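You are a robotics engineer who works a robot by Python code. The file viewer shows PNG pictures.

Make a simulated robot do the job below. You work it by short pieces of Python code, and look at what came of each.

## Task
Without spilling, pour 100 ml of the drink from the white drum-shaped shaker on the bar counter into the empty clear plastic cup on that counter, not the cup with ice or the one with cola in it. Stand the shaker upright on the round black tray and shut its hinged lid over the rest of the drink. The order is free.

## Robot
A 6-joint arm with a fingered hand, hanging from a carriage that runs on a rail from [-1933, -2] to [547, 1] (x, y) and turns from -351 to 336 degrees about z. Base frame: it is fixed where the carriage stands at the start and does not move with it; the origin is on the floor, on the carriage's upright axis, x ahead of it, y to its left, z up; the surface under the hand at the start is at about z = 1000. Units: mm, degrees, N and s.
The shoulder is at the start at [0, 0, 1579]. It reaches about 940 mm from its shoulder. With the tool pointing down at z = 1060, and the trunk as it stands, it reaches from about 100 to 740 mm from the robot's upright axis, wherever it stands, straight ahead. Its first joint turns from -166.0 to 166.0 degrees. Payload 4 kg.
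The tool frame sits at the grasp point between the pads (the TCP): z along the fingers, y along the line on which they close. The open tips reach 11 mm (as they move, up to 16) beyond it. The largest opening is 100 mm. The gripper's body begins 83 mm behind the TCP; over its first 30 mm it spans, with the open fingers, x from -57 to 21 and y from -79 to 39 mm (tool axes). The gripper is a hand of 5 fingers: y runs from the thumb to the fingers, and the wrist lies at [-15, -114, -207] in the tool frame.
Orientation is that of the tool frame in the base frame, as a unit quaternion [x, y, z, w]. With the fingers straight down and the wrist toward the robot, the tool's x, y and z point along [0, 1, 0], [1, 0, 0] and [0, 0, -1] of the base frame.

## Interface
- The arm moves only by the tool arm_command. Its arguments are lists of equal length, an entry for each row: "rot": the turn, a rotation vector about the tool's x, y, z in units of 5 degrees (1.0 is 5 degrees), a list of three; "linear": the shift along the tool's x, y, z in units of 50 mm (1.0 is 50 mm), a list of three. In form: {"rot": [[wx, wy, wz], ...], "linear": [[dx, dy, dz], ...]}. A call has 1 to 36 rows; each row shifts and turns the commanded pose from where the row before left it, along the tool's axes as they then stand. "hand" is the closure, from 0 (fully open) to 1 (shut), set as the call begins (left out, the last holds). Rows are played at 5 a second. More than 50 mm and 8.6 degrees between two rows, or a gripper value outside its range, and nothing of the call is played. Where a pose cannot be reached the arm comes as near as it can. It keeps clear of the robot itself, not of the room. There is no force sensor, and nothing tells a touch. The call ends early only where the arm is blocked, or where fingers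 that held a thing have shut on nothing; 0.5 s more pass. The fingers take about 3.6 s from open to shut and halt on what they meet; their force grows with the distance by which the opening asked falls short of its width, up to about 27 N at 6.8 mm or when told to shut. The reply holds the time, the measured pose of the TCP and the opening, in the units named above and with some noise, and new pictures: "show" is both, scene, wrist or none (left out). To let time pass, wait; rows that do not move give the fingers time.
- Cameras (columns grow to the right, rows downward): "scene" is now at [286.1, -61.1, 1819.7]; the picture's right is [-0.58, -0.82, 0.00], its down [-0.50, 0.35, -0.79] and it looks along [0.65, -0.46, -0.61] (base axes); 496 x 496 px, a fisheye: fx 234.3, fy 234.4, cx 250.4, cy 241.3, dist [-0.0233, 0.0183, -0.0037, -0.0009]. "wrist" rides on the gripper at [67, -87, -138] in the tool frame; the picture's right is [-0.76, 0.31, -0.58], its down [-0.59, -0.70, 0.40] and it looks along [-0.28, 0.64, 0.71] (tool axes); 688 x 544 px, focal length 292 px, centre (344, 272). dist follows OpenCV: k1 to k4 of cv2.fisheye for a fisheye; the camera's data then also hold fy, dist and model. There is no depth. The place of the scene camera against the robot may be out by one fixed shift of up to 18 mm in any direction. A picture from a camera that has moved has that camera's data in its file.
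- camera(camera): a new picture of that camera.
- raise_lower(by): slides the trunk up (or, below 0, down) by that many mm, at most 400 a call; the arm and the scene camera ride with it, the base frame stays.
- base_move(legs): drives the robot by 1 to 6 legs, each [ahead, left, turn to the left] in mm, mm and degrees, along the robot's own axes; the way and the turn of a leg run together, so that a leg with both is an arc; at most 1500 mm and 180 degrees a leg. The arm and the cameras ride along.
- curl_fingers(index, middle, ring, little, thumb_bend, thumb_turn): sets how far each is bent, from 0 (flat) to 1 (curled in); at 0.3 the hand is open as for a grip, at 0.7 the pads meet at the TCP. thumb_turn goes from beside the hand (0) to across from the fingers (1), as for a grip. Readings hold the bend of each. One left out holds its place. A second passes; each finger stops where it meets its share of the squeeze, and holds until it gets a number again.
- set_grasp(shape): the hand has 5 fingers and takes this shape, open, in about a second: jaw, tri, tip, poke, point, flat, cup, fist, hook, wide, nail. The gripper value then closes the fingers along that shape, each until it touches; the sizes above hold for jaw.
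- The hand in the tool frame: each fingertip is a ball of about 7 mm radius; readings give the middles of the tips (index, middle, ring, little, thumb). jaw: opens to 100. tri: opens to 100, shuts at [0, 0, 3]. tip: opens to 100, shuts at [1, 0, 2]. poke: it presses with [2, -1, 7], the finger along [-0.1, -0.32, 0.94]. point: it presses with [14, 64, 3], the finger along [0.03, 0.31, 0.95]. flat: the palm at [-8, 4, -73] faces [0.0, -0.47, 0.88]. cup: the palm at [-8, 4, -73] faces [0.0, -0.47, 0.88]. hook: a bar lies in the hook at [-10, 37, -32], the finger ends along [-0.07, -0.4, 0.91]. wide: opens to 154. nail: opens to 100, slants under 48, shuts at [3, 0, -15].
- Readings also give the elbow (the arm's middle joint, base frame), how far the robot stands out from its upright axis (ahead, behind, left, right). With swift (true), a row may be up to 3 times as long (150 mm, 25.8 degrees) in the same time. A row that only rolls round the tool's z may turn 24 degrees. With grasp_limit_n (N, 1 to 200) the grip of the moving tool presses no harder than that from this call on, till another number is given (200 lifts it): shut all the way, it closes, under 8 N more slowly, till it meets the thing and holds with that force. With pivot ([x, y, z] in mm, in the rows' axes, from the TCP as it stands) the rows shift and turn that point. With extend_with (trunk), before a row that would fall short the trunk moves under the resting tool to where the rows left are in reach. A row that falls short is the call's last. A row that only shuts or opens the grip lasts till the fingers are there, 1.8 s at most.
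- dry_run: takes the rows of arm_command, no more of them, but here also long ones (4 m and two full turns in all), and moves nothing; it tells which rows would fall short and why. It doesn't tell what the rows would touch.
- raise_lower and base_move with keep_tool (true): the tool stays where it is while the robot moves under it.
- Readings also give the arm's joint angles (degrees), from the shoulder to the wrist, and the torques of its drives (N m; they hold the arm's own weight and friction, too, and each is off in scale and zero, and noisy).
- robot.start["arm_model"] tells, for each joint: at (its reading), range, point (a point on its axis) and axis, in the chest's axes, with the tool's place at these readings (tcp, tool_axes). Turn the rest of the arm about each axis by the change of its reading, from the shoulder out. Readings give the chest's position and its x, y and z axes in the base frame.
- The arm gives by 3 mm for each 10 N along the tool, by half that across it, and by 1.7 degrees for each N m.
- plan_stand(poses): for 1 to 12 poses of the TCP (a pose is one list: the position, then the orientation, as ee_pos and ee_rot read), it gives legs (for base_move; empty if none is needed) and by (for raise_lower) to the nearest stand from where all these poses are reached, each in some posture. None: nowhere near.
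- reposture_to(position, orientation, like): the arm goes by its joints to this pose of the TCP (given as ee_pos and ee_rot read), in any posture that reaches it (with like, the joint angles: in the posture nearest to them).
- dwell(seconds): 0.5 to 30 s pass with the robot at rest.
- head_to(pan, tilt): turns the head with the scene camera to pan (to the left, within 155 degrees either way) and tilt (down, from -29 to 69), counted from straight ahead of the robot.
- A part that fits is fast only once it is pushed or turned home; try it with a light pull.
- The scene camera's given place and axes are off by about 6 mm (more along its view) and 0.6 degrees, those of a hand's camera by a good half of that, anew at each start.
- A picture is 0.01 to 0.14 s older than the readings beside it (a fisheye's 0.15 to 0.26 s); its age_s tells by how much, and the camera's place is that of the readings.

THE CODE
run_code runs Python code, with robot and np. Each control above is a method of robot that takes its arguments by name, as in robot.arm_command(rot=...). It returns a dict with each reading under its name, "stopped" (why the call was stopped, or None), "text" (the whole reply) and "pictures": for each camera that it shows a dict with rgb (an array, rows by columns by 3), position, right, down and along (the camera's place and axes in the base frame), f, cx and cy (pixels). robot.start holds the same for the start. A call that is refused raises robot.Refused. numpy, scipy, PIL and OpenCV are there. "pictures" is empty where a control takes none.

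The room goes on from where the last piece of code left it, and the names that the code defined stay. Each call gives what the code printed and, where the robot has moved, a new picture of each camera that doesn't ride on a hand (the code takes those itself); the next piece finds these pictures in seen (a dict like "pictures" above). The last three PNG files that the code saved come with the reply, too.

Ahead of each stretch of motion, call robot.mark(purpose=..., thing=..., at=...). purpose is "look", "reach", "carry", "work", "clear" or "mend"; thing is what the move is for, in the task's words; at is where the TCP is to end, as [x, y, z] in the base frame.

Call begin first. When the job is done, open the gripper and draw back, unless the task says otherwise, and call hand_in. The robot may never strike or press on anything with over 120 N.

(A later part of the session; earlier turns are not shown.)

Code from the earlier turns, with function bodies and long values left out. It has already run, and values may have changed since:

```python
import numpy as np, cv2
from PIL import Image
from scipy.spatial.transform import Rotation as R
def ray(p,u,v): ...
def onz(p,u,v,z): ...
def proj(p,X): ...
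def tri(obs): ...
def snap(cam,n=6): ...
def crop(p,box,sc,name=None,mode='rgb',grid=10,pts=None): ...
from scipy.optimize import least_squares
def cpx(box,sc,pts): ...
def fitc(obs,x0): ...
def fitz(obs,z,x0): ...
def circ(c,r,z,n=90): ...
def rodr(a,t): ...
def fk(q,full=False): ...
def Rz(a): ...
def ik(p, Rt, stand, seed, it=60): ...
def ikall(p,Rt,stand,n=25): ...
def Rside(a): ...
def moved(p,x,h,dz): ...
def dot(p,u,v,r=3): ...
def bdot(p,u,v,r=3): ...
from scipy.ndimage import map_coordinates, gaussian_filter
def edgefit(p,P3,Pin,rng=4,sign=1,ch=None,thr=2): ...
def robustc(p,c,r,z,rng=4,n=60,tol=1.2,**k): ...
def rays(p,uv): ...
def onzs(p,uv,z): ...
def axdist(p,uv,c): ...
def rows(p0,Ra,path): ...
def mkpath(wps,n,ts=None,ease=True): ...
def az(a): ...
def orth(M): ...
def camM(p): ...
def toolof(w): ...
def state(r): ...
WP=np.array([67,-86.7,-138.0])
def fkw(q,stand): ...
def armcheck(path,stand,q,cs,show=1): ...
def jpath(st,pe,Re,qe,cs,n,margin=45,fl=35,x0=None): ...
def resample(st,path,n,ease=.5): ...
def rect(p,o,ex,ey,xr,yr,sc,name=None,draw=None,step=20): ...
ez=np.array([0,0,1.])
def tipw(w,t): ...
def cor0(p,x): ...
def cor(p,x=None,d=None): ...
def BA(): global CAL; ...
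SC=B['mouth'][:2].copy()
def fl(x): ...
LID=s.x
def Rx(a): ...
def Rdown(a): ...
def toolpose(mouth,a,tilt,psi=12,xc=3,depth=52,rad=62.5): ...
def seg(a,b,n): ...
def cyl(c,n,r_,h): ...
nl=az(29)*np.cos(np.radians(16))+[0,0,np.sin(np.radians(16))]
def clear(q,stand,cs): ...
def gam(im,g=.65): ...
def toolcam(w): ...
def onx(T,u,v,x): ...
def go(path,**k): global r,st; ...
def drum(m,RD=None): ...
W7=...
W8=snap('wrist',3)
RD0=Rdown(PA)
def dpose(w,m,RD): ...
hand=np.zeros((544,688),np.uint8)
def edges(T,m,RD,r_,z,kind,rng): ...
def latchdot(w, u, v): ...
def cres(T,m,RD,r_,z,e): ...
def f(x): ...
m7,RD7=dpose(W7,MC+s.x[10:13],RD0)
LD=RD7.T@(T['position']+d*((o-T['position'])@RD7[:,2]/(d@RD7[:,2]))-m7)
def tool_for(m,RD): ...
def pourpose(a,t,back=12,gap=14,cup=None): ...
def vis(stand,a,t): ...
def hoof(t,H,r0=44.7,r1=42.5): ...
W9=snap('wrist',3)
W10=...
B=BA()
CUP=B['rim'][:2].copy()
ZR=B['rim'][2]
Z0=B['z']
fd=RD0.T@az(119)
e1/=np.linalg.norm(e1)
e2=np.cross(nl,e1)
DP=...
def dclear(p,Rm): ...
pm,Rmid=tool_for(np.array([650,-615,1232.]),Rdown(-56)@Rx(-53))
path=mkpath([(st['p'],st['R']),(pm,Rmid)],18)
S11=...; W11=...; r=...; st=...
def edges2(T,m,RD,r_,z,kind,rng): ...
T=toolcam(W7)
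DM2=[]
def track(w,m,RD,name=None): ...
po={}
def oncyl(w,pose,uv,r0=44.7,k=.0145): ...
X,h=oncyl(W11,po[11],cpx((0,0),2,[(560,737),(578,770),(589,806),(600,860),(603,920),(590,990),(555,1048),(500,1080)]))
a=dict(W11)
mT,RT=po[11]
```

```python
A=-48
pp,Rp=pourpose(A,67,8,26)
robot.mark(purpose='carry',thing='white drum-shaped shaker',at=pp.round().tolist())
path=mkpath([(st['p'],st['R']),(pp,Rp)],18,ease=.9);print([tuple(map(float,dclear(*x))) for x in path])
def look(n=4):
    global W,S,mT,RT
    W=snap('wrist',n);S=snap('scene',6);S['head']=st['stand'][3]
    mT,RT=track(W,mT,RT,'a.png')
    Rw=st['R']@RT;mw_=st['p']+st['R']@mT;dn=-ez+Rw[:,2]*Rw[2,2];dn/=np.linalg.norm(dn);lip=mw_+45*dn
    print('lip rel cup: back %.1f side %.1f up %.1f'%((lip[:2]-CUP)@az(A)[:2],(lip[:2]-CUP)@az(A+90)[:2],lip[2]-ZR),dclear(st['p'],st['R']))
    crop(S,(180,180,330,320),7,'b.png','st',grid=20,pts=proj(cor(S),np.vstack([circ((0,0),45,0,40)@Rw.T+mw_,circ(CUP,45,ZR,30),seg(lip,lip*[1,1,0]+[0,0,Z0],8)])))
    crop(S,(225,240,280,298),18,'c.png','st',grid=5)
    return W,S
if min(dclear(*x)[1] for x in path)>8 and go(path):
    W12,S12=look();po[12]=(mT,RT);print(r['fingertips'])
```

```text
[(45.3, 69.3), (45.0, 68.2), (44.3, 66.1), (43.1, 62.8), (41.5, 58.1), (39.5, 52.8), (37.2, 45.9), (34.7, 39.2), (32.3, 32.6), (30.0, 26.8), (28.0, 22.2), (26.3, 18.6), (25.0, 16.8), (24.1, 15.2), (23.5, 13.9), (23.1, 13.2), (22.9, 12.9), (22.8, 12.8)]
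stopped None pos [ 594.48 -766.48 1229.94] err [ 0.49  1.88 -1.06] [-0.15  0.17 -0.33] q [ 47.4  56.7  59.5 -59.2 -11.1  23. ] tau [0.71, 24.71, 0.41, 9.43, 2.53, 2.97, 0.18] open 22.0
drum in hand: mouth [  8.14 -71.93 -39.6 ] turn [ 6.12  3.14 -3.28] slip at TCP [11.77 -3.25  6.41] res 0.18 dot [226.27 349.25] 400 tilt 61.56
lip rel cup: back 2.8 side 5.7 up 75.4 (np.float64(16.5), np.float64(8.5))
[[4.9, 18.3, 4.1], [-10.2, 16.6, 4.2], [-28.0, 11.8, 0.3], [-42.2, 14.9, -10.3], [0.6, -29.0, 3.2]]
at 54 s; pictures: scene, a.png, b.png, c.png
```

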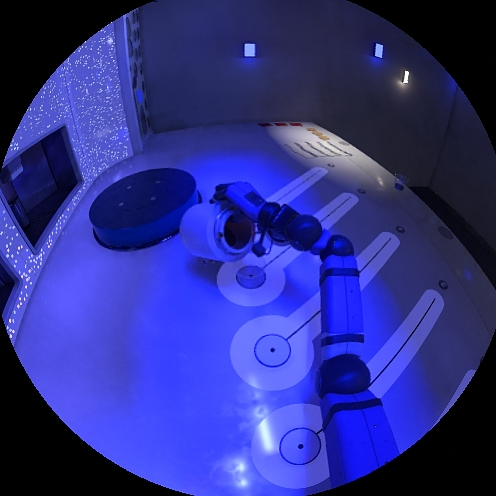

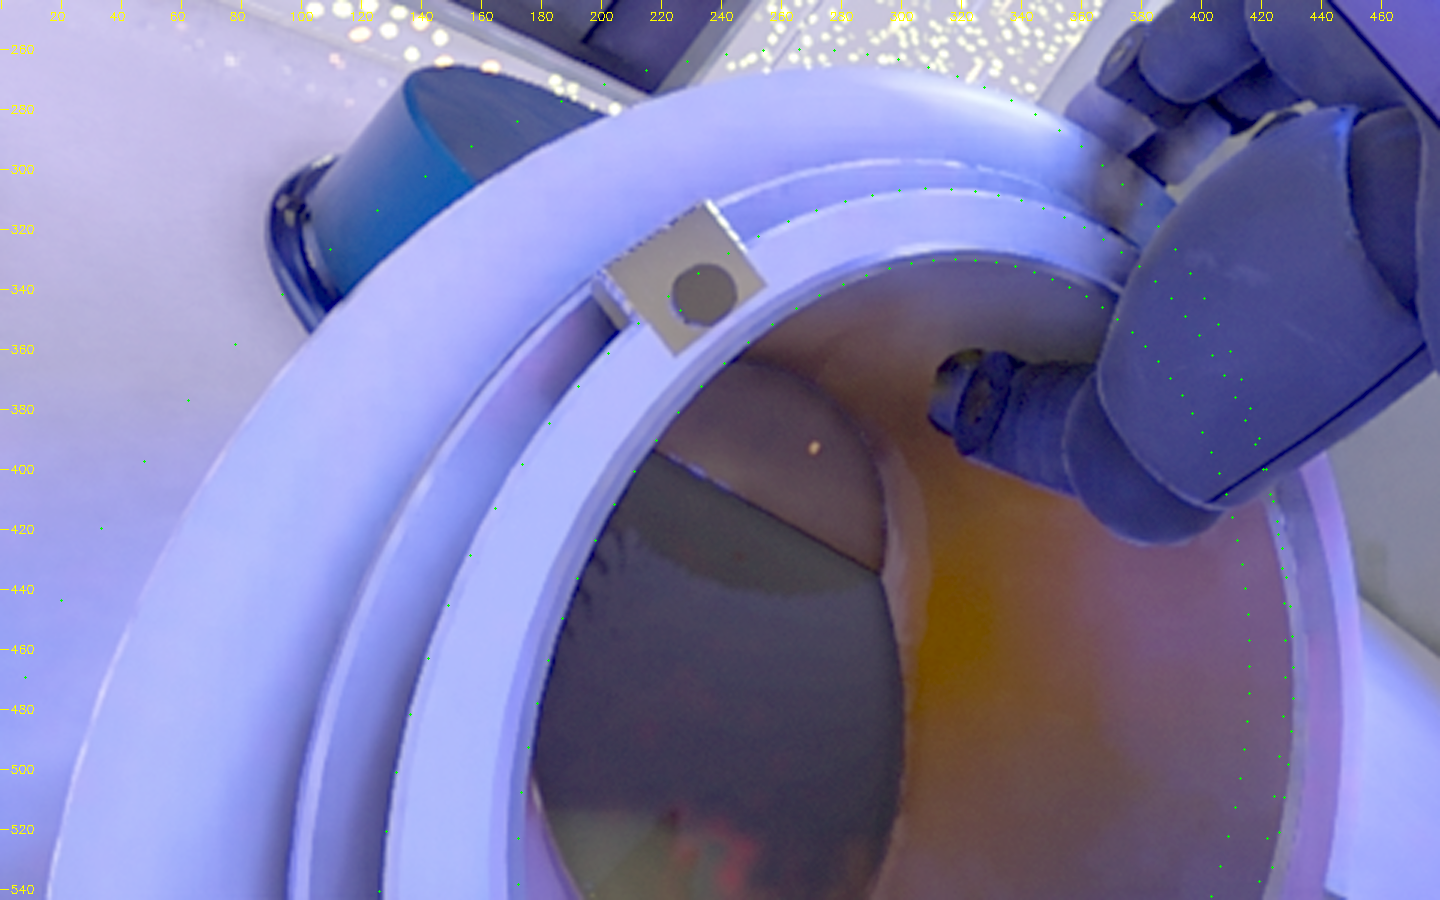

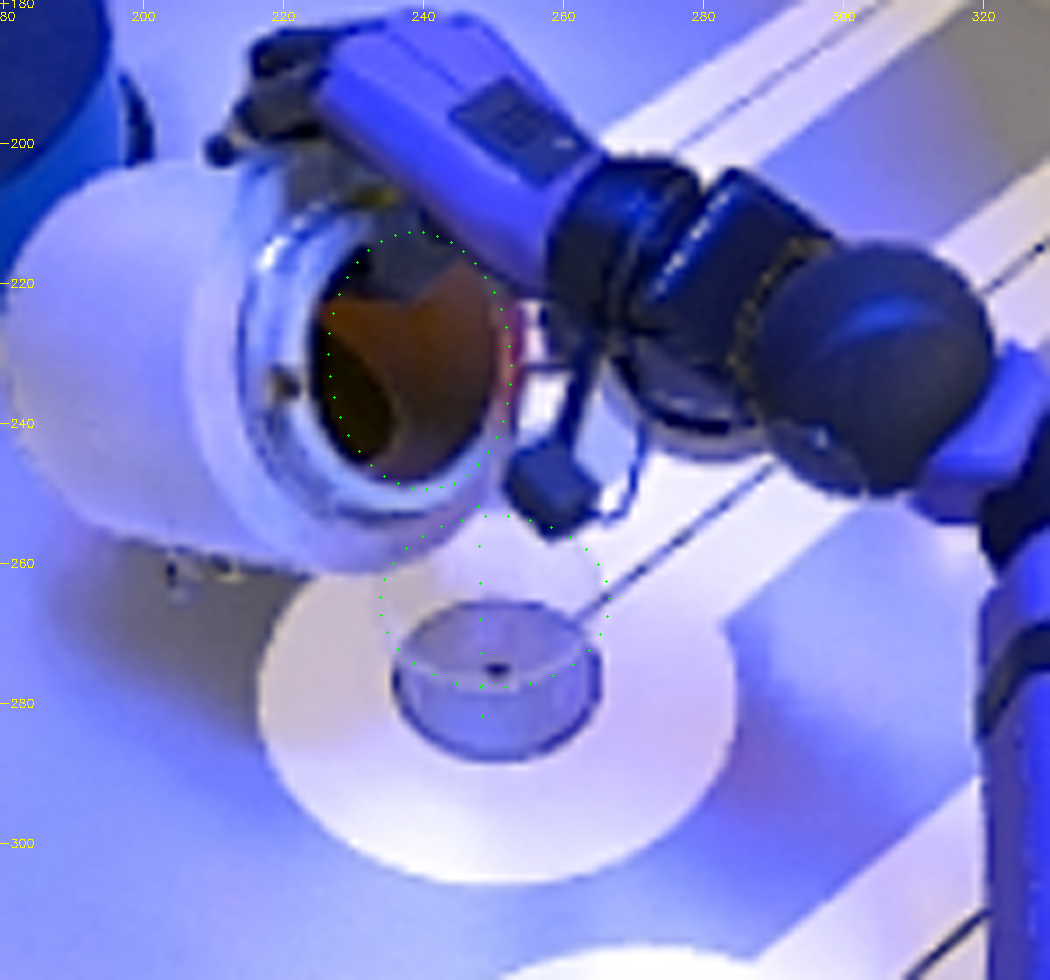

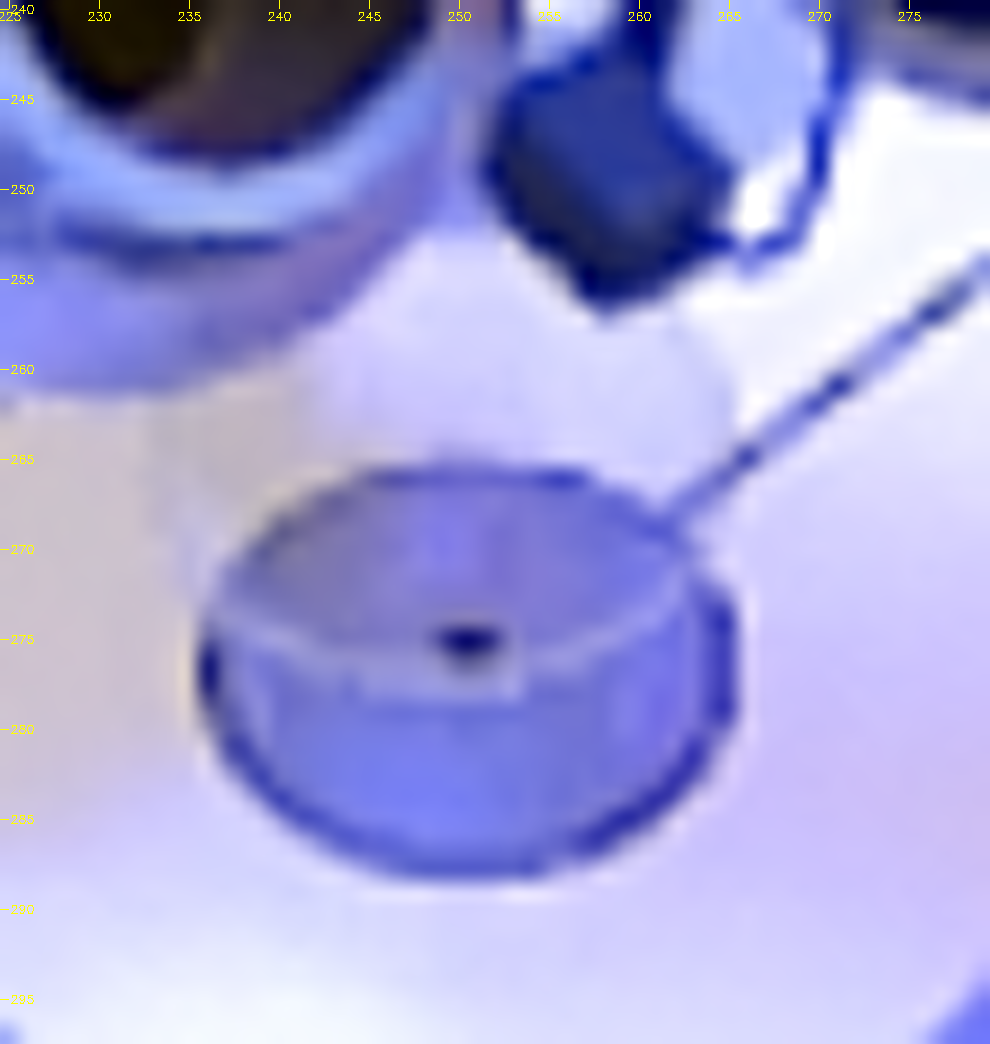

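```python
def track2(w,pose,guess,name=None):
    T=toolcam(w);m,RD=pose
    def f(x):
        R2=R.from_rotvec(np.radians(x)).as_matrix();return np.r_[proj(T,R2@(m+RD@LD))[0]-guess,x*[.1,.5,.5]]
    R2=R.from_rotvec(np.radians(least_squares(f,np.zeros(3)).x)).as_matrix()
    return track(w,*track(w,R2@m,R2@RD),name)
po[12]=mT,RT=track2(W12,po[11],(234,342),'a.png')
X,h=oncyl(W12,po[12],cpx((0,244),3,[(800,372),(860,425),(885,500),(882,572),(900,660),(903,750),(892,850)]));print(np.c_[X,h])
def rep():
    Rw=st['R']@RT;mw_=st['p']+st['R']@mT;dn=-ez+Rw[:,2]*Rw[2,2];dn/=np.linalg.norm(dn);lip=mw_+45*dn
    print('lip rel cup: back %.1f side %.1f up %.1f'%((lip[:2]-CUP)@az(A)[:2],(lip[:2]-CUP)@az(A+90)[:2],lip[2]-ZR),dclear(st['p'],st['R']))
    X=DP@Rw.T+mw_
    crop(S,(165,175,305,300),8,'b.png','st',grid=20,pts=proj(cor(S),np.vstack([X[:36],X[14*36:],circ((0,0),45,0,40)@Rw.T+mw_,circ(CUP,45,ZR,30),seg(lip,lip*[1,1,0]+[0,0,Z0],8),np.array(r['fingertips'])@st['R'].T+st['p']])))
rep()
tips={7:[[6.3,20.9,5.3],[-10.8,20.1,4.0],[-27.4,14.1,-0.1],[-42.2,14.9,-10.3],[1.2,-26.9,3.1]],8:[[5.0,21.0,4.0],[-11.2,19.0,3.6],[-27.0,13.4,0.2],[-42.2,14.9,-10.3],[1.2,-26.9,3.1]],9:[[5.0,20.0,4.5],[-11.2,19.0,3.6],[-28.3,13.3,-0.4],[-42.2,14.9,-10.3],[-1.0,-25.8,3.5]],11:[[5.7,18.1,4.6],[-11.6,17.6,4.1],[-28.0,11.9,-0.5],[-42.2,14.9,-10.3],[0.1,-29.3,2.8]],12:r['fingertips']}
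def tipsD(k):
    X=(np.array(tips[k])-po[k][0])@po[k][1];print(k,'radius',np.hypot(X[:,0],X[:,1]),'depth',X[:,2],'x',X[:,0])
for k in tips: tipsD(k)
print(r['bend'])
```

```text
drum in hand: mouth [  7.51 -71.5  -40.78] turn [ 4.59 -3.32  1.67] slip at TCP [ 0.28 -1.74  3.12] res 0.13 dot [234.55 342.13] 400 tilt 63.06
drum in hand: mouth [  7.51 -71.52 -40.77] turn [ 4.48 -3.31  1.62] slip at TCP [ 0.35 -1.67  3.  ] res 0.13 dot [234.43 342.13] 400 tilt 63.17
[[  8.49  41.86 136.79 -24.41]
 [-15.19  39.79 145.46 -30.11]
 [-32.64  27.27 149.38 -43.  ]
 [-40.85  11.85 149.5  -56.79]
 [-42.8   -3.7  120.   -57.34]
 [-39.97 -16.73  94.7  -57.55]
 [-33.58 -27.92  70.83 -56.79]]
lip rel cup: back 3.2 side 8.0 up 75.8 (np.float64(20.0), np.float64(10.7))
7 radius [83.67 84.28 83.82 92.67 37.23] depth [61.36 59.77 54.41 44.42 49.76] x [  2.47 -14.62 -31.13 -45.85  -2.25]
8 radius [83.71 83.42 83.56 93.93 37.61] depth [61.4  60.73 56.27 46.62 49.11] x [  3.35 -12.91 -28.93 -44.09  -2.35]
9 radius [83.28 83.58 83.62 92.91 38.99] depth [60.25 58.95 53.56 44.12 48.84] x [  2.1  -14.08 -31.09 -44.9   -3.49]
11 radius [83.12 83.94 83.87 94.28 36.99] depth [58.95 58.38 52.79 43.76 48.15] x [  2.18 -15.12 -31.49 -45.73  -3.11]
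12 radius [83.4  82.99 84.01 94.55 36.83] depth [55.96 56.69 53.22 43.91 49.32] x [  1.68 -13.42 -31.51 -46.19  -3.65]
[0.62, 0.62, 0.67, 0.65, 0.55, 1.0]
at 54 s; pictures: a.png, b.png
```

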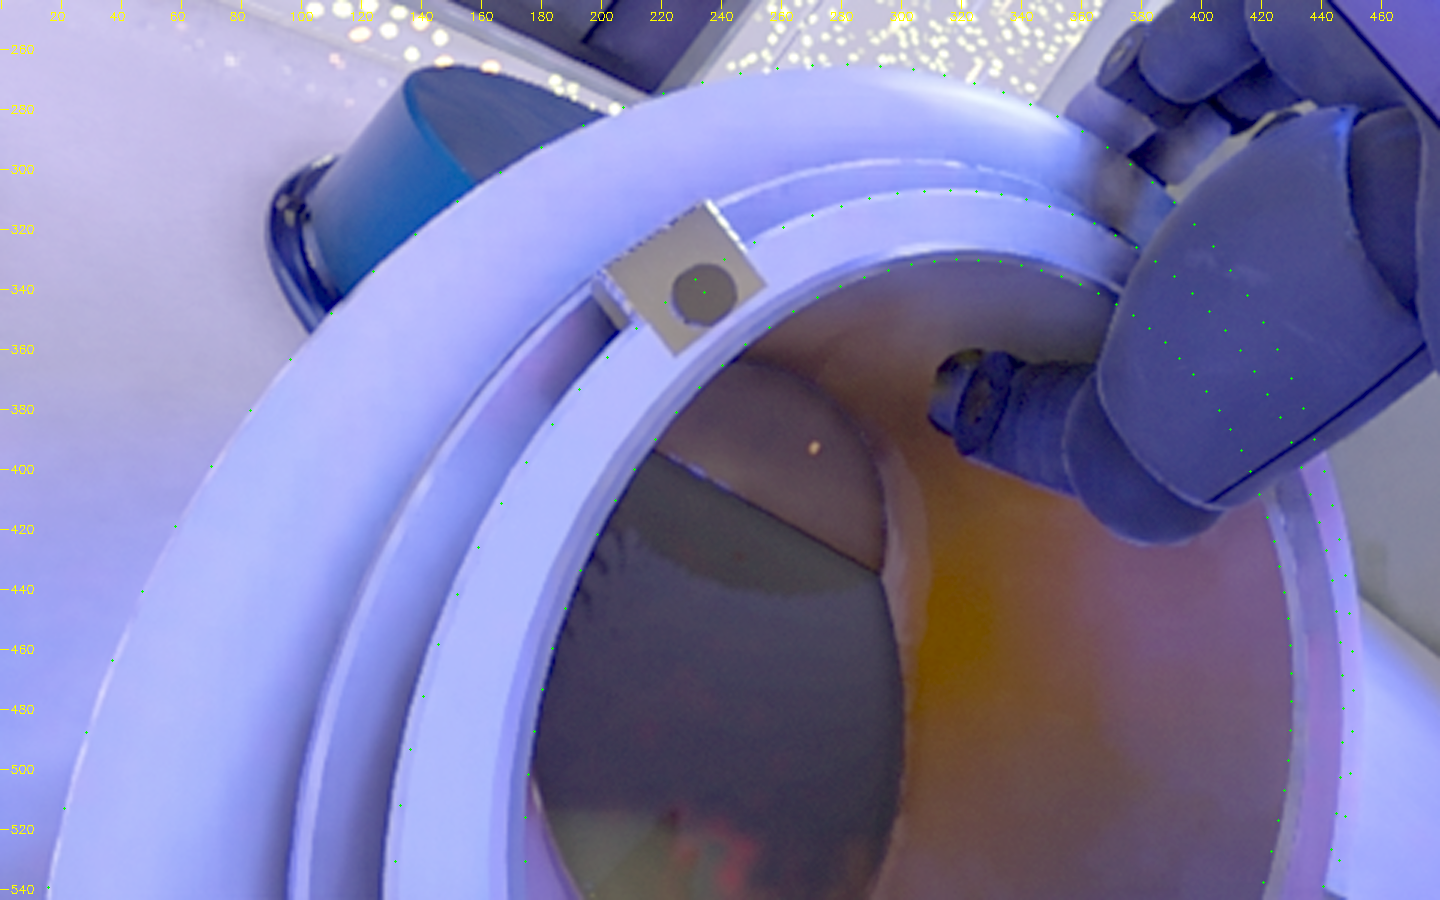

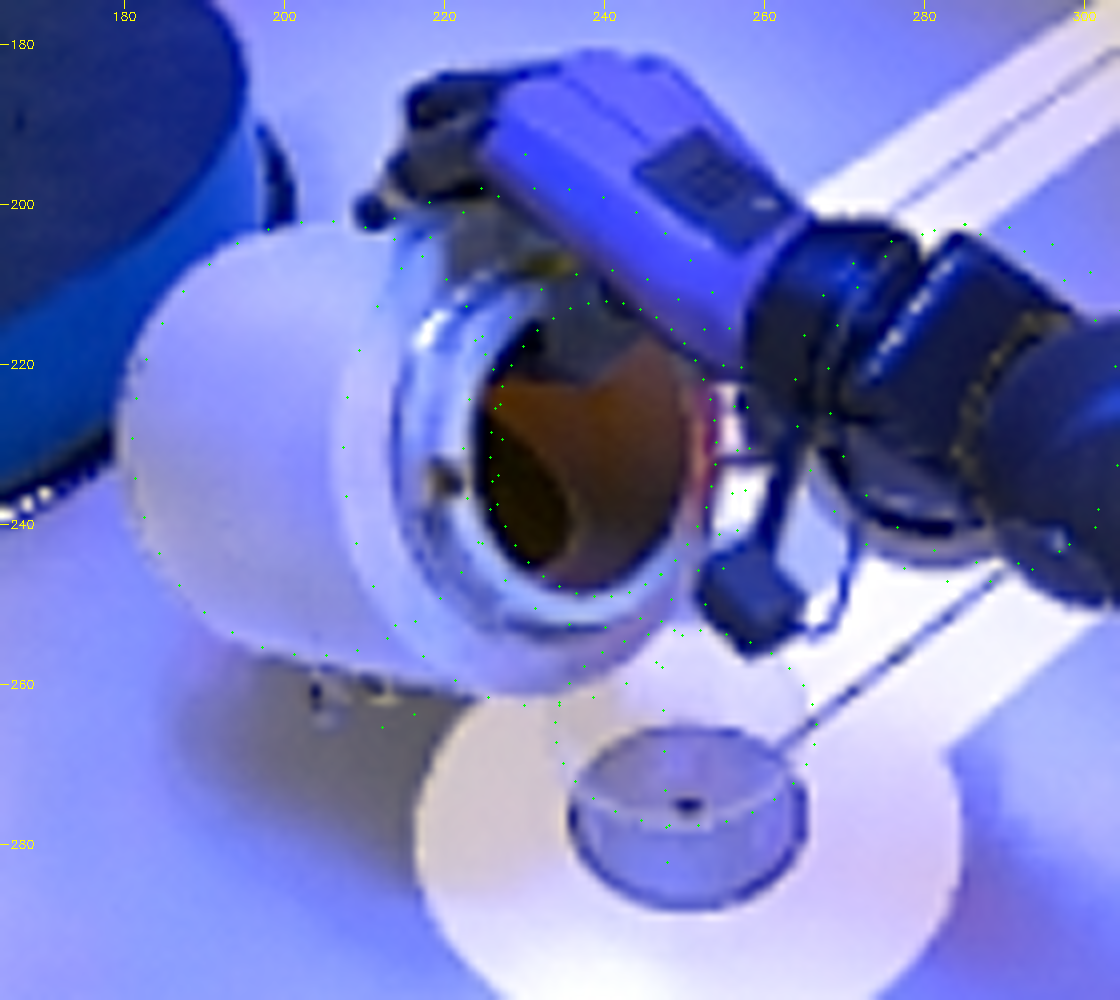

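```python
AIM=CUP-2*az(A+90)[:2]
def findlatch(w,u,v,n=32):
    a=gaussian_filter(w['rgbf'][...,:2].mean(2),.7); t=np.linspace(0,2*np.pi,48,endpoint=False)
    du,dv=np.meshgrid(np.arange(-n,n+1),np.arange(-n,n+1))
    g=lambda r_:map_coordinates(a,[v+dv[...,None]+r_*np.sin(t),u+du[...,None]+r_*np.cos(t)],order=1)
    d=g(12.8)-g(9.4); sc=abs(d.mean(2))-.7*d.std(2)-1.*np.concatenate([g(8),g(4)],2).std(2); i=np.unravel_index(sc.argmax(),sc.shape); return u+du[i],v+dv[i]
print([findlatch(w,238,355) for w in (W7,W8,W9,W10,W11,W12)])
nk=[12];WS={};SS={}
def look(n=4):
    global W,S,mT,RT
    W=snap('wrist',n);S=snap('scene',6);S['head']=st['stand'][3]
    mT,RT=track2(W,(mT,RT),findlatch(W,*proj(toolcam(W),mT+RT@LD)[0]),'a.png')
    k=nk[0]=nk[0]+1;po[k]=(mT,RT);tips[k]=r['fingertips'];WS[k]=W;SS[k]=S;tipsD(k);rep()
    crop(S,(225,240,280,298),18,'c.png','st',grid=5)
def tilt_to(t,g,n,back=6):
    pp,Rp=pourpose(A,t,back,g,AIM);path=mkpath([(st['p'],st['R']),(pp,Rp)],n,ease=.9);cl=np.min([dclear(*x) for x in path],0);print('clear',cl)
    robot.mark(purpose='work',thing='pour the drink into the empty clear plastic cup',at=pp.round().tolist())
    return cl[1]>6 and go(path)
if tilt_to(71,19,10): look()
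```

```text
[(np.int64(242), np.int64(355)), (np.int64(235), np.int64(353)), (np.int64(240), np.int64(364)), (np.int64(240), np.int64(364)), (np.int64(238), np.int64(362)), (np.int64(234), np.int64(342))]
clear [20.   9.3]
stopped None pos [ 586.62 -763.29 1230.39] err [ 0.54 -0.12  1.28] [-0.13 -0.26 -0.13] q [ 49.1  57.7  50.9 -61.1   1.7  17.1] tau [0.49, 24.75, 1.2, 9.22, 1.85, 3.26, 0.11] open 21.9
drum in hand: mouth [  1.67 -70.1  -41.02] turn [ 5.95 -1.67 -2.48] slip at TCP [ 0.76 -1.19  4.77] res 0.12 dot [244.53 352.52] 400 tilt 69.42
drum in hand: mouth [  1.69 -70.09 -41.03] turn [ 6.02 -1.68 -2.43] slip at TCP [ 0.71 -1.23  4.84] res 0.13 dot [244.7  352.53] 400 tilt 69.35
13 radius [83.48 83.1  82.51 92.21 36.51] depth [53.76 53.61 49.88 39.88 48.28] x [ -0.13 -14.76 -32.74 -47.31  -2.63]
lip rel cup: back 5.9 side -8.2 up 66.1 (np.float64(22.2), np.float64(10.6))
at 59 s; pictures: scene, a.png, b.png, c.png
```

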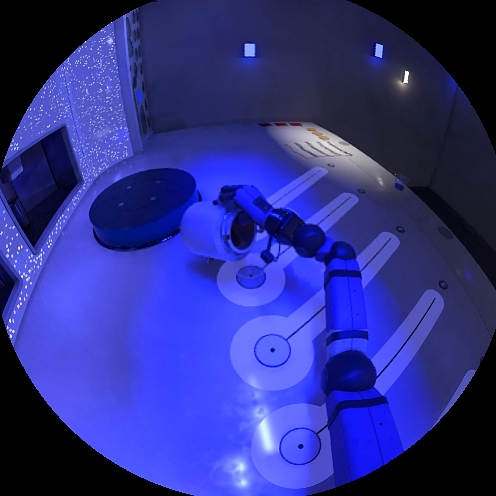

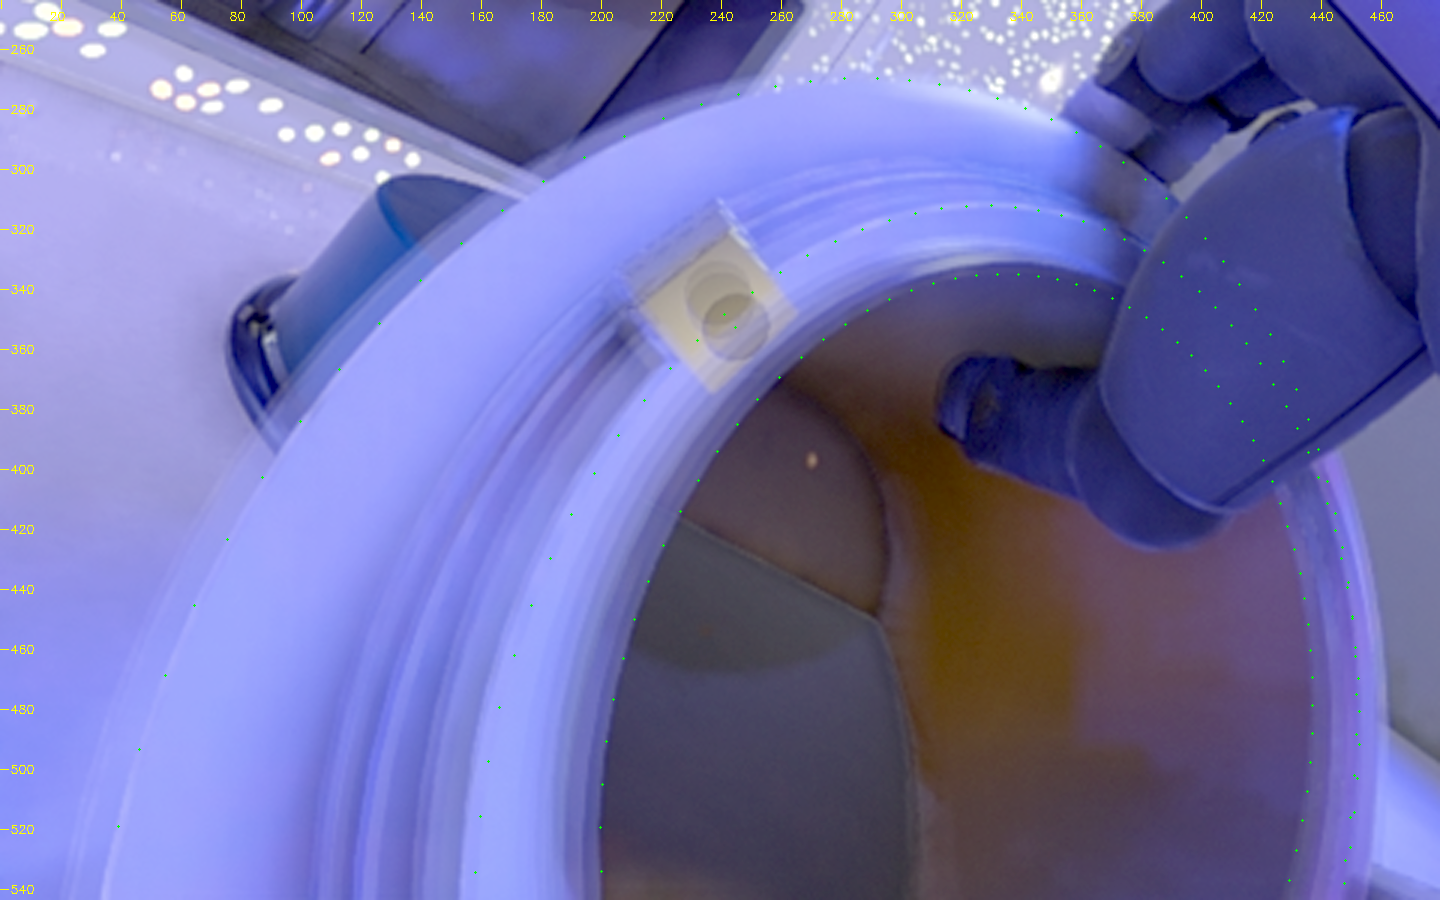

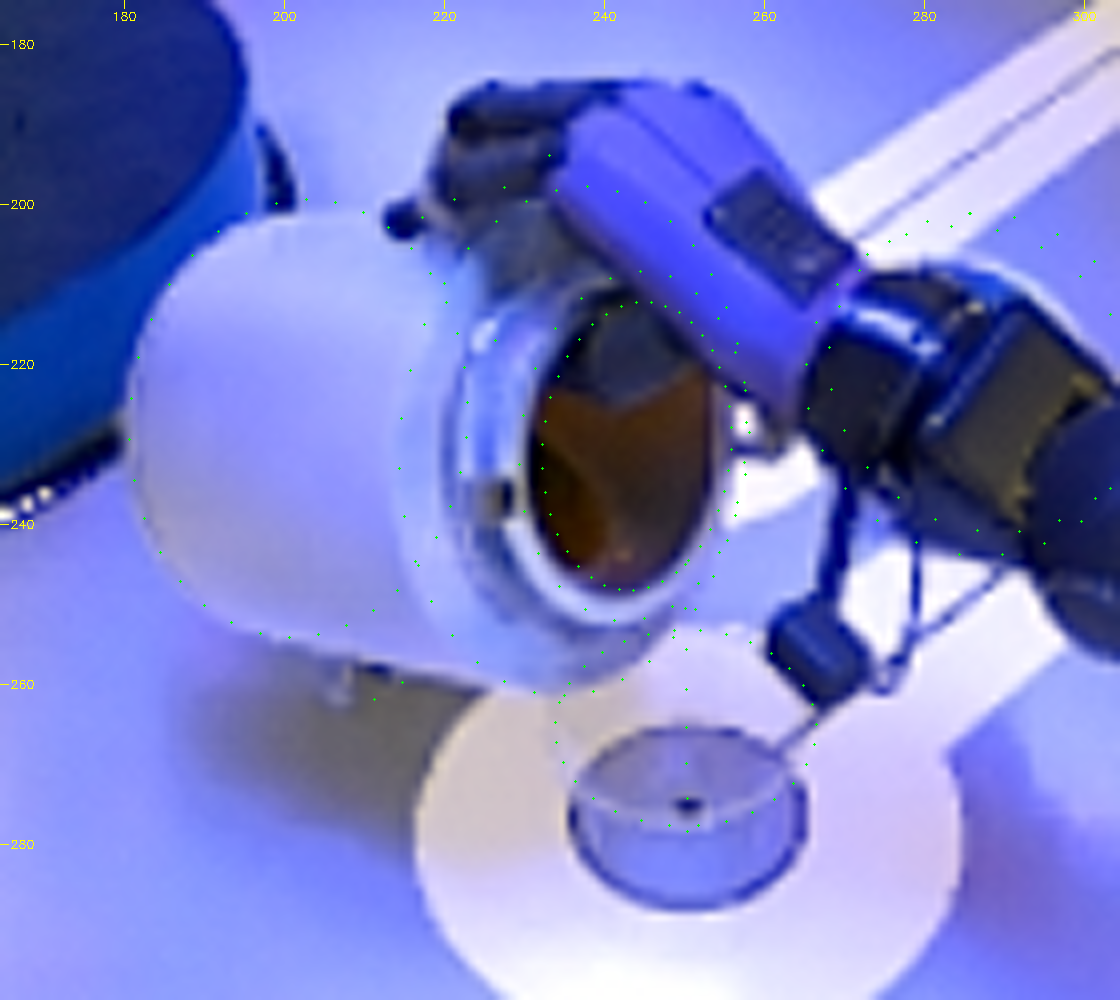

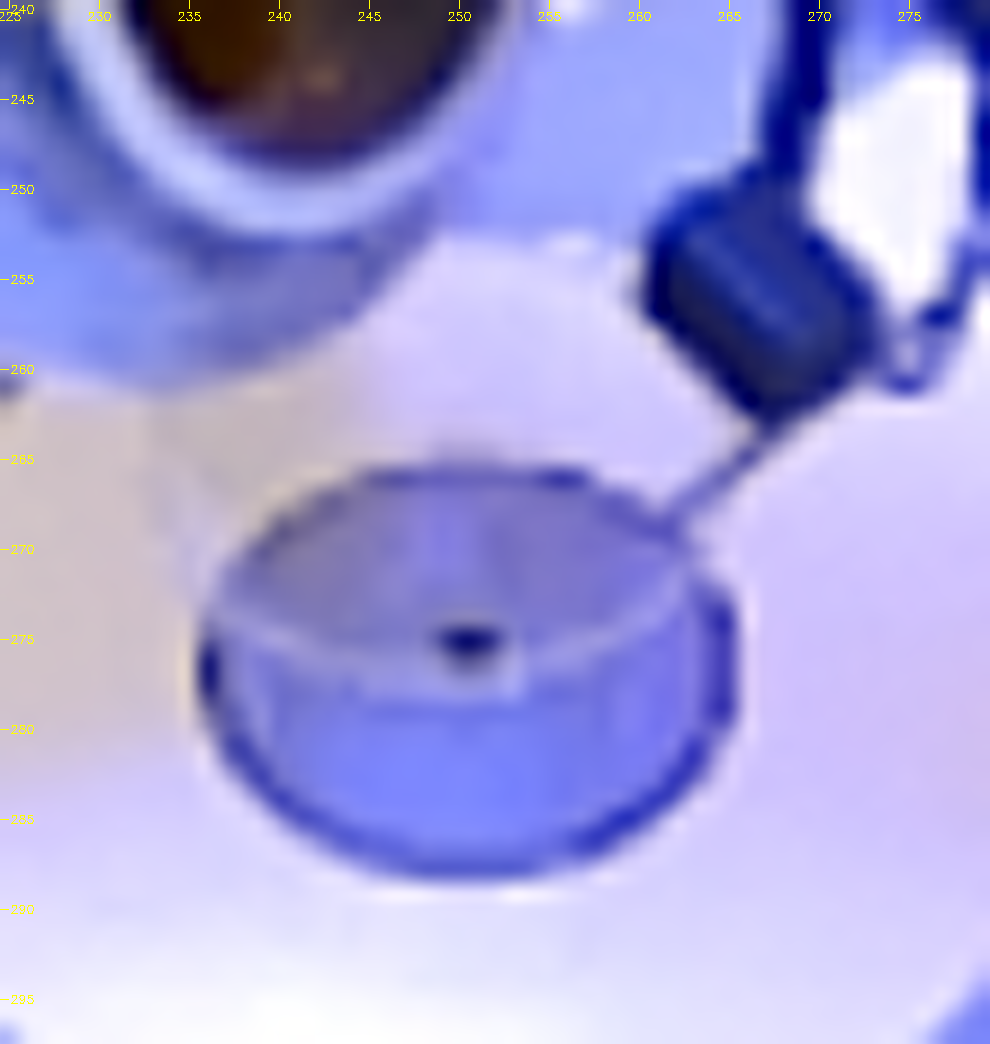

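```python
for i in range(8):
    c_=robot.camera(camera='wrist');w=dict(c_['pictures']['wrist']);w['rgbf']=w['rgb'].astype(float);print(c_['taken'],findlatch(w,240,350))
S=snap('scene',4);S['head']=st['stand'][3]
a=crop(S12,(235,180,335,270),8,None,'st',grid=20);b=crop(S,(235,180,335,270),8,None,'st',grid=20)
Image.fromarray(gam(np.hstack([a,b]))).save('b.png')
Image.fromarray(gam(crop(w,(0,0,688,544),2,None,'st',grid=50))).save('a.png')
```

```text
(np.int64(242), np.int64(349))
 (np.int64(242), np.int64(349))
 (np.int64(242), np.int64(349))
 (np.int64(242), np.int64(349))
 (np.int64(242), np.int64(349))
 (np.int64(242), np.int64(349))
 (np.int64(242), np.int64(349))
 (np.int64(242), np.int64(349))
at 59 s; pictures: b.png, a.png
```

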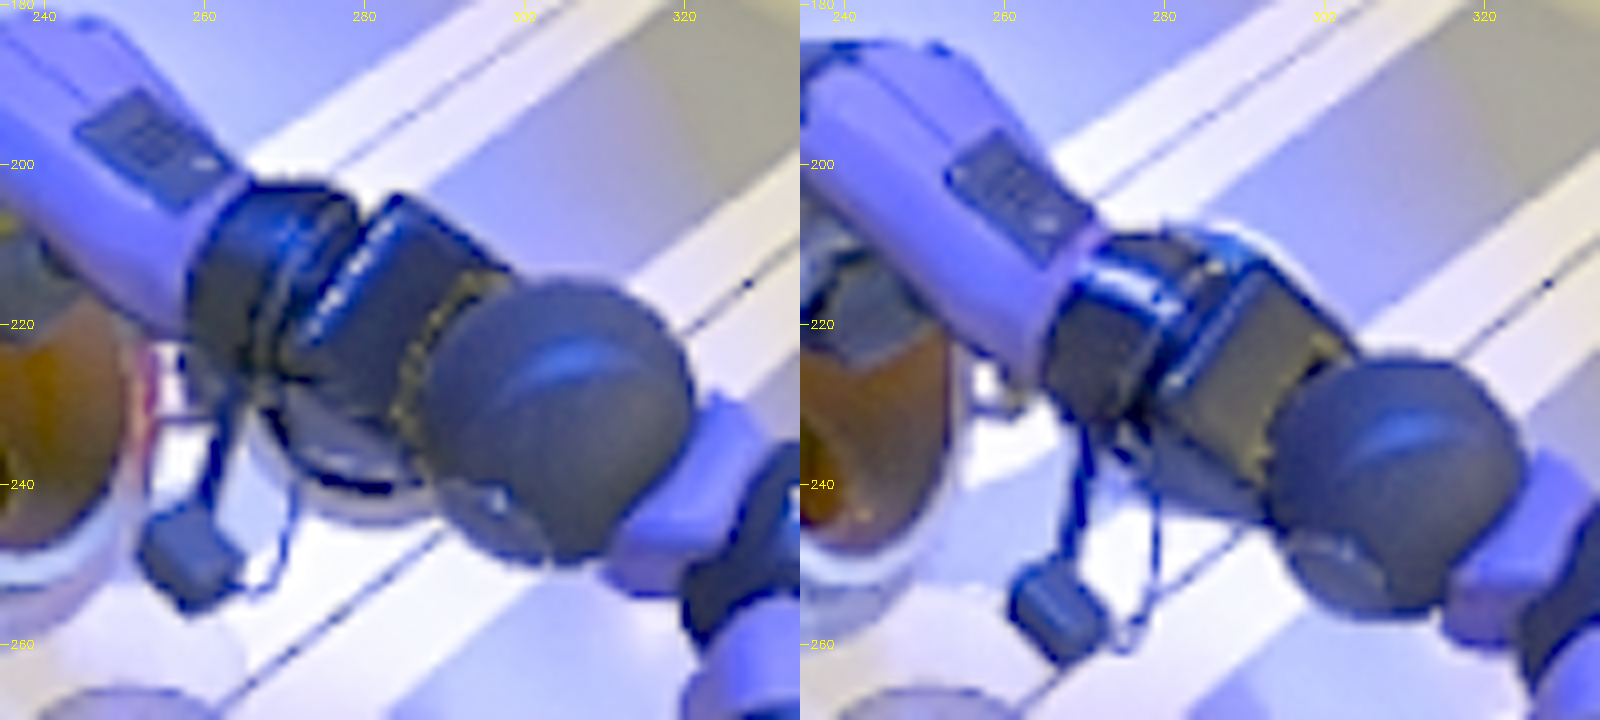

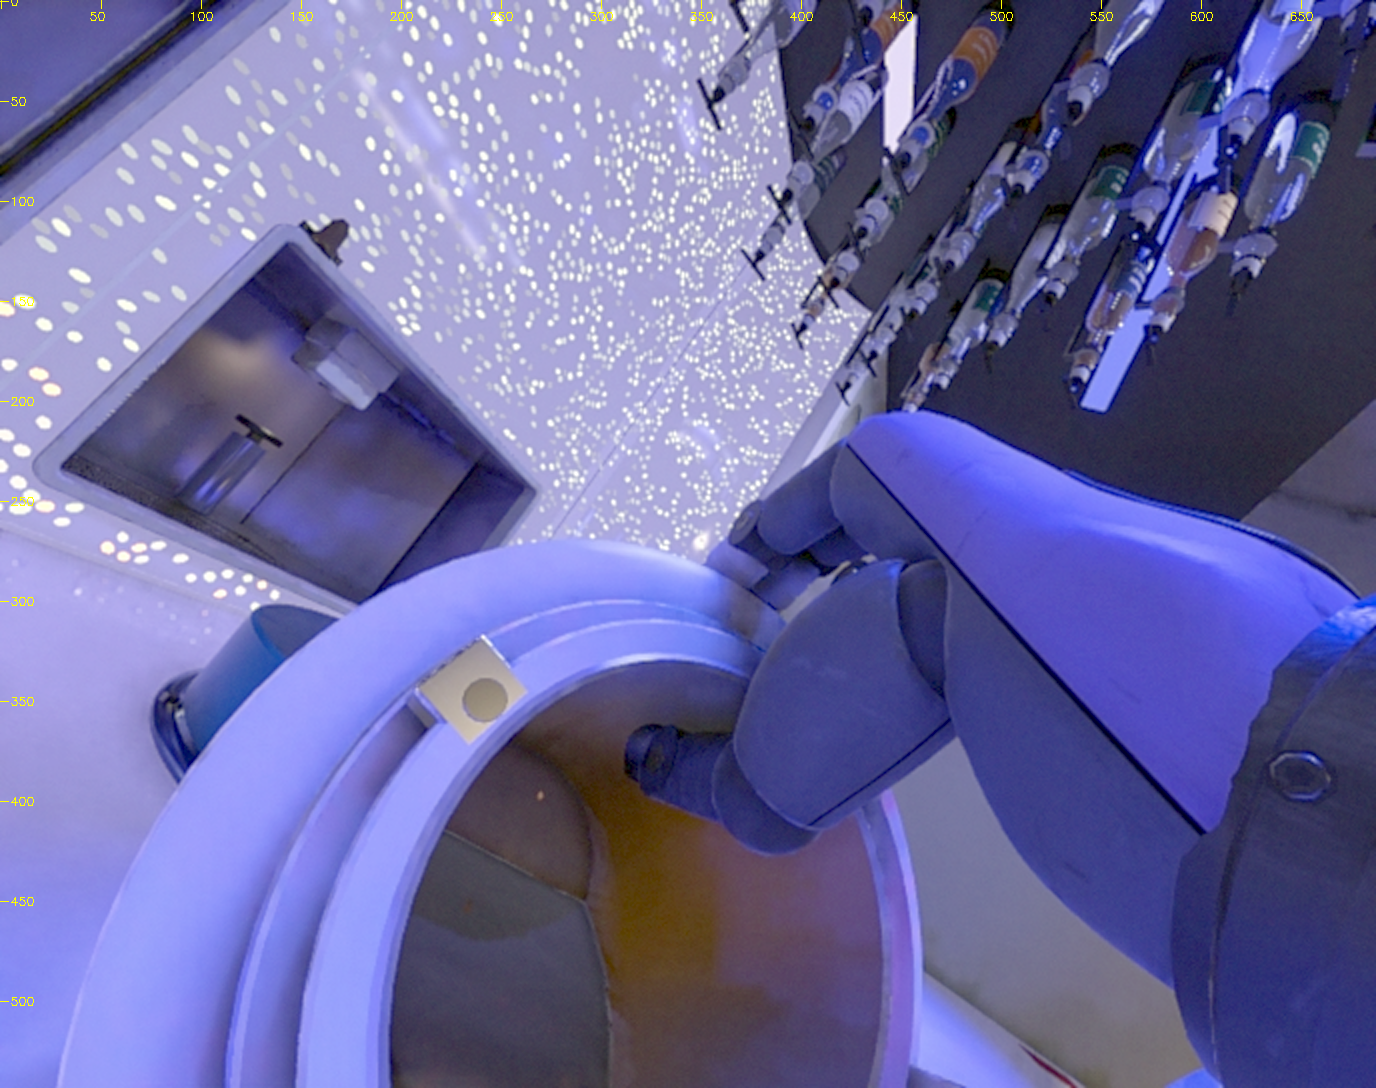

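```python
mT,RT=track2(w,(mT,RT),(242,349))
def one(cam):
    p=dict(robot.camera(camera=cam)['pictures'][cam]);p['rgbf']=p['rgb'].astype(float);p['head']=st['stand'][3];return p
def lipw():
    Rw=st['R']@RT;dn=-ez+Rw[:,2]*Rw[2,2];dn/=np.linalg.norm(dn);return st['p']+st['R']@mT+45*dn
def tip(deg,n,shift=(0,0,0),ease=.9):
    global r,st
    L=lipw();path=[]
    for i in range(1,n+1):
        s=i/n;s-=ease*np.sin(2*np.pi*s)/(2*np.pi);Q=rodr(az(A+90),np.radians(-deg*s));path.append((L+Q@(st['p']-L)+s*np.array(shift),Q@st['R']))
    print('clear',dclear(*path[-1]))
    robot.mark(purpose='work',thing='pour the drink into the empty clear plastic cup',at=path[-1][0].round().tolist())
    r=robot.arm_command(**rows(st['p'],st['R'],path))
    fr=[(one('scene'),one('wrist')) for _ in range(5)];st=state(r);print(r['stopped'],r['time_s'],r['fingertips']);return fr
def show(fr):
    global mT,RT,S,W
    ps=[track2(w,(mT,RT),findlatch(w,*proj(toolcam(w),mT+RT@LD)[0])) for s,w in fr]
    mT=np.mean([p[0] for p in ps],0);RT=R.from_matrix([p[1] for p in ps]).mean().as_matrix();S,W=fr[-1]
    k=nk[0]=nk[0]+1;po[k]=(mT,RT);tips[k]=r['fingertips'];WS[k]=(fr,ps);tipsD(k);rep()
    Image.fromarray(np.hstack([crop(s,(222,230,278,300),9,None,'st',grid=10) for s,w in fr[::2]])).save('c.png')
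    Image.fromarray(gam(crop(W,(150,290,480,544),4,None,'st',grid=20))).save('a.png')
    return ps
L=lipw();print(L-np.r_[CUP,ZR])
fr=tip(7,11,shift=np.r_[3*az(A+90)[:2],-5]);ps=show(fr)
```

```text
drum in hand: mouth [  3.39 -70.39 -43.23] turn [ 6.77 -3.05 -1.85] slip at TCP [ 0.64 -2.12  3.45] res 0.12 dot [241.85 349.44] 400 tilt 68.64
drum in hand: mouth [  3.59 -70.83 -44.78] turn [ 6.88 -3.78 -1.66] slip at TCP [ 0.06 -2.65  1.96] res 0.10 dot [241.81 349.52] 400 tilt 68.55
[-3.42 -5.07 67.3 ]
clear (np.float64(32.3), np.float64(12.5))
None 61.6 [[6.7, 17.0, 3.7], [-11.9, 17.0, 3.1], [-27.1, 11.9, -0.9], [-42.2, 14.9, -10.3], [0.1, -28.9, 3.3]]
drum in hand: mouth [  4.54 -68.88 -45.98] turn [ 8.41 -3.19 -0.97] slip at TCP [ 0.54 -2.01  2.59] res 0.11 dot [245.36 340.39] 400 tilt 73.87
drum in hand: mouth [  4.55 -68.87 -45.95] turn [ 8.37 -3.17 -0.9 ] slip at TCP [ 0.48 -1.97  2.56] res 0.11 dot [245.54 340.29] 400 tilt 73.91
drum in hand: mouth [  4.57 -68.86 -45.99] turn [ 8.45 -3.21 -0.96] slip at TCP [ 0.54 -2.02  2.61] res 0.11 dot [245.36 340.39] 400 tilt 73.83
drum in hand: mouth [  4.57 -68.85 -45.98] turn [ 8.46 -3.22 -0.98] slip at TCP [ 0.55 -2.02  2.63] res 0.11 dot [245.3  340.38] 400 tilt 73.83
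drum in hand: mouth [  4.57 -68.88 -45.99] turn [ 8.43 -3.21 -0.95] slip at TCP [ 0.52 -2.02  2.6 ] res 0.11 dot [245.36 340.39] 400 tilt 73.85
drum in hand: mouth [  4.58 -68.87 -45.98] turn [ 8.42 -3.24 -0.96] slip at TCP [ 0.53 -2.    2.58] res 0.10 dot [245.31 340.4 ] 400 tilt 73.87
drum in hand: mouth [  4.57 -68.86 -46.01] turn [ 8.43 -3.22 -0.97] slip at TCP [ 0.54 -2.    2.57] res 0.11 dot [245.36 340.39] 400 tilt 73.85
drum in hand: mouth [  4.57 -68.85 -45.98] turn [ 8.45 -3.24 -0.97] slip at TCP [ 0.52 -2.01  2.62] res 0.10 dot [245.31 340.38] 400 tilt 73.84
drum in hand: mouth [  4.58 -68.86 -46.01] turn [ 8.44 -3.22 -0.95] slip at TCP [ 0.53 -2.02  2.59] res 0.11 dot [245.36 340.39] 400 tilt 73.84
drum in hand: mouth [  4.58 -68.86 -46.02] turn [ 8.46 -3.25 -0.97] slip at TCP [ 0.52 -2.03  2.6 ] res 0.10 dot [245.3  340.36] 400 tilt 73.82
14 radius [82.9  83.95 83.25 92.99 37.02] depth [54.52 54.81 51.25 42.78 51.72] x [  2.4  -16.2  -31.45 -47.06  -3.04]
lip rel cup: back -0.9 side -1.8 up 62.0 (np.float64(28.3), np.float64(9.1))
at 63 s; pictures: scene, b.png, c.png, a.png
```

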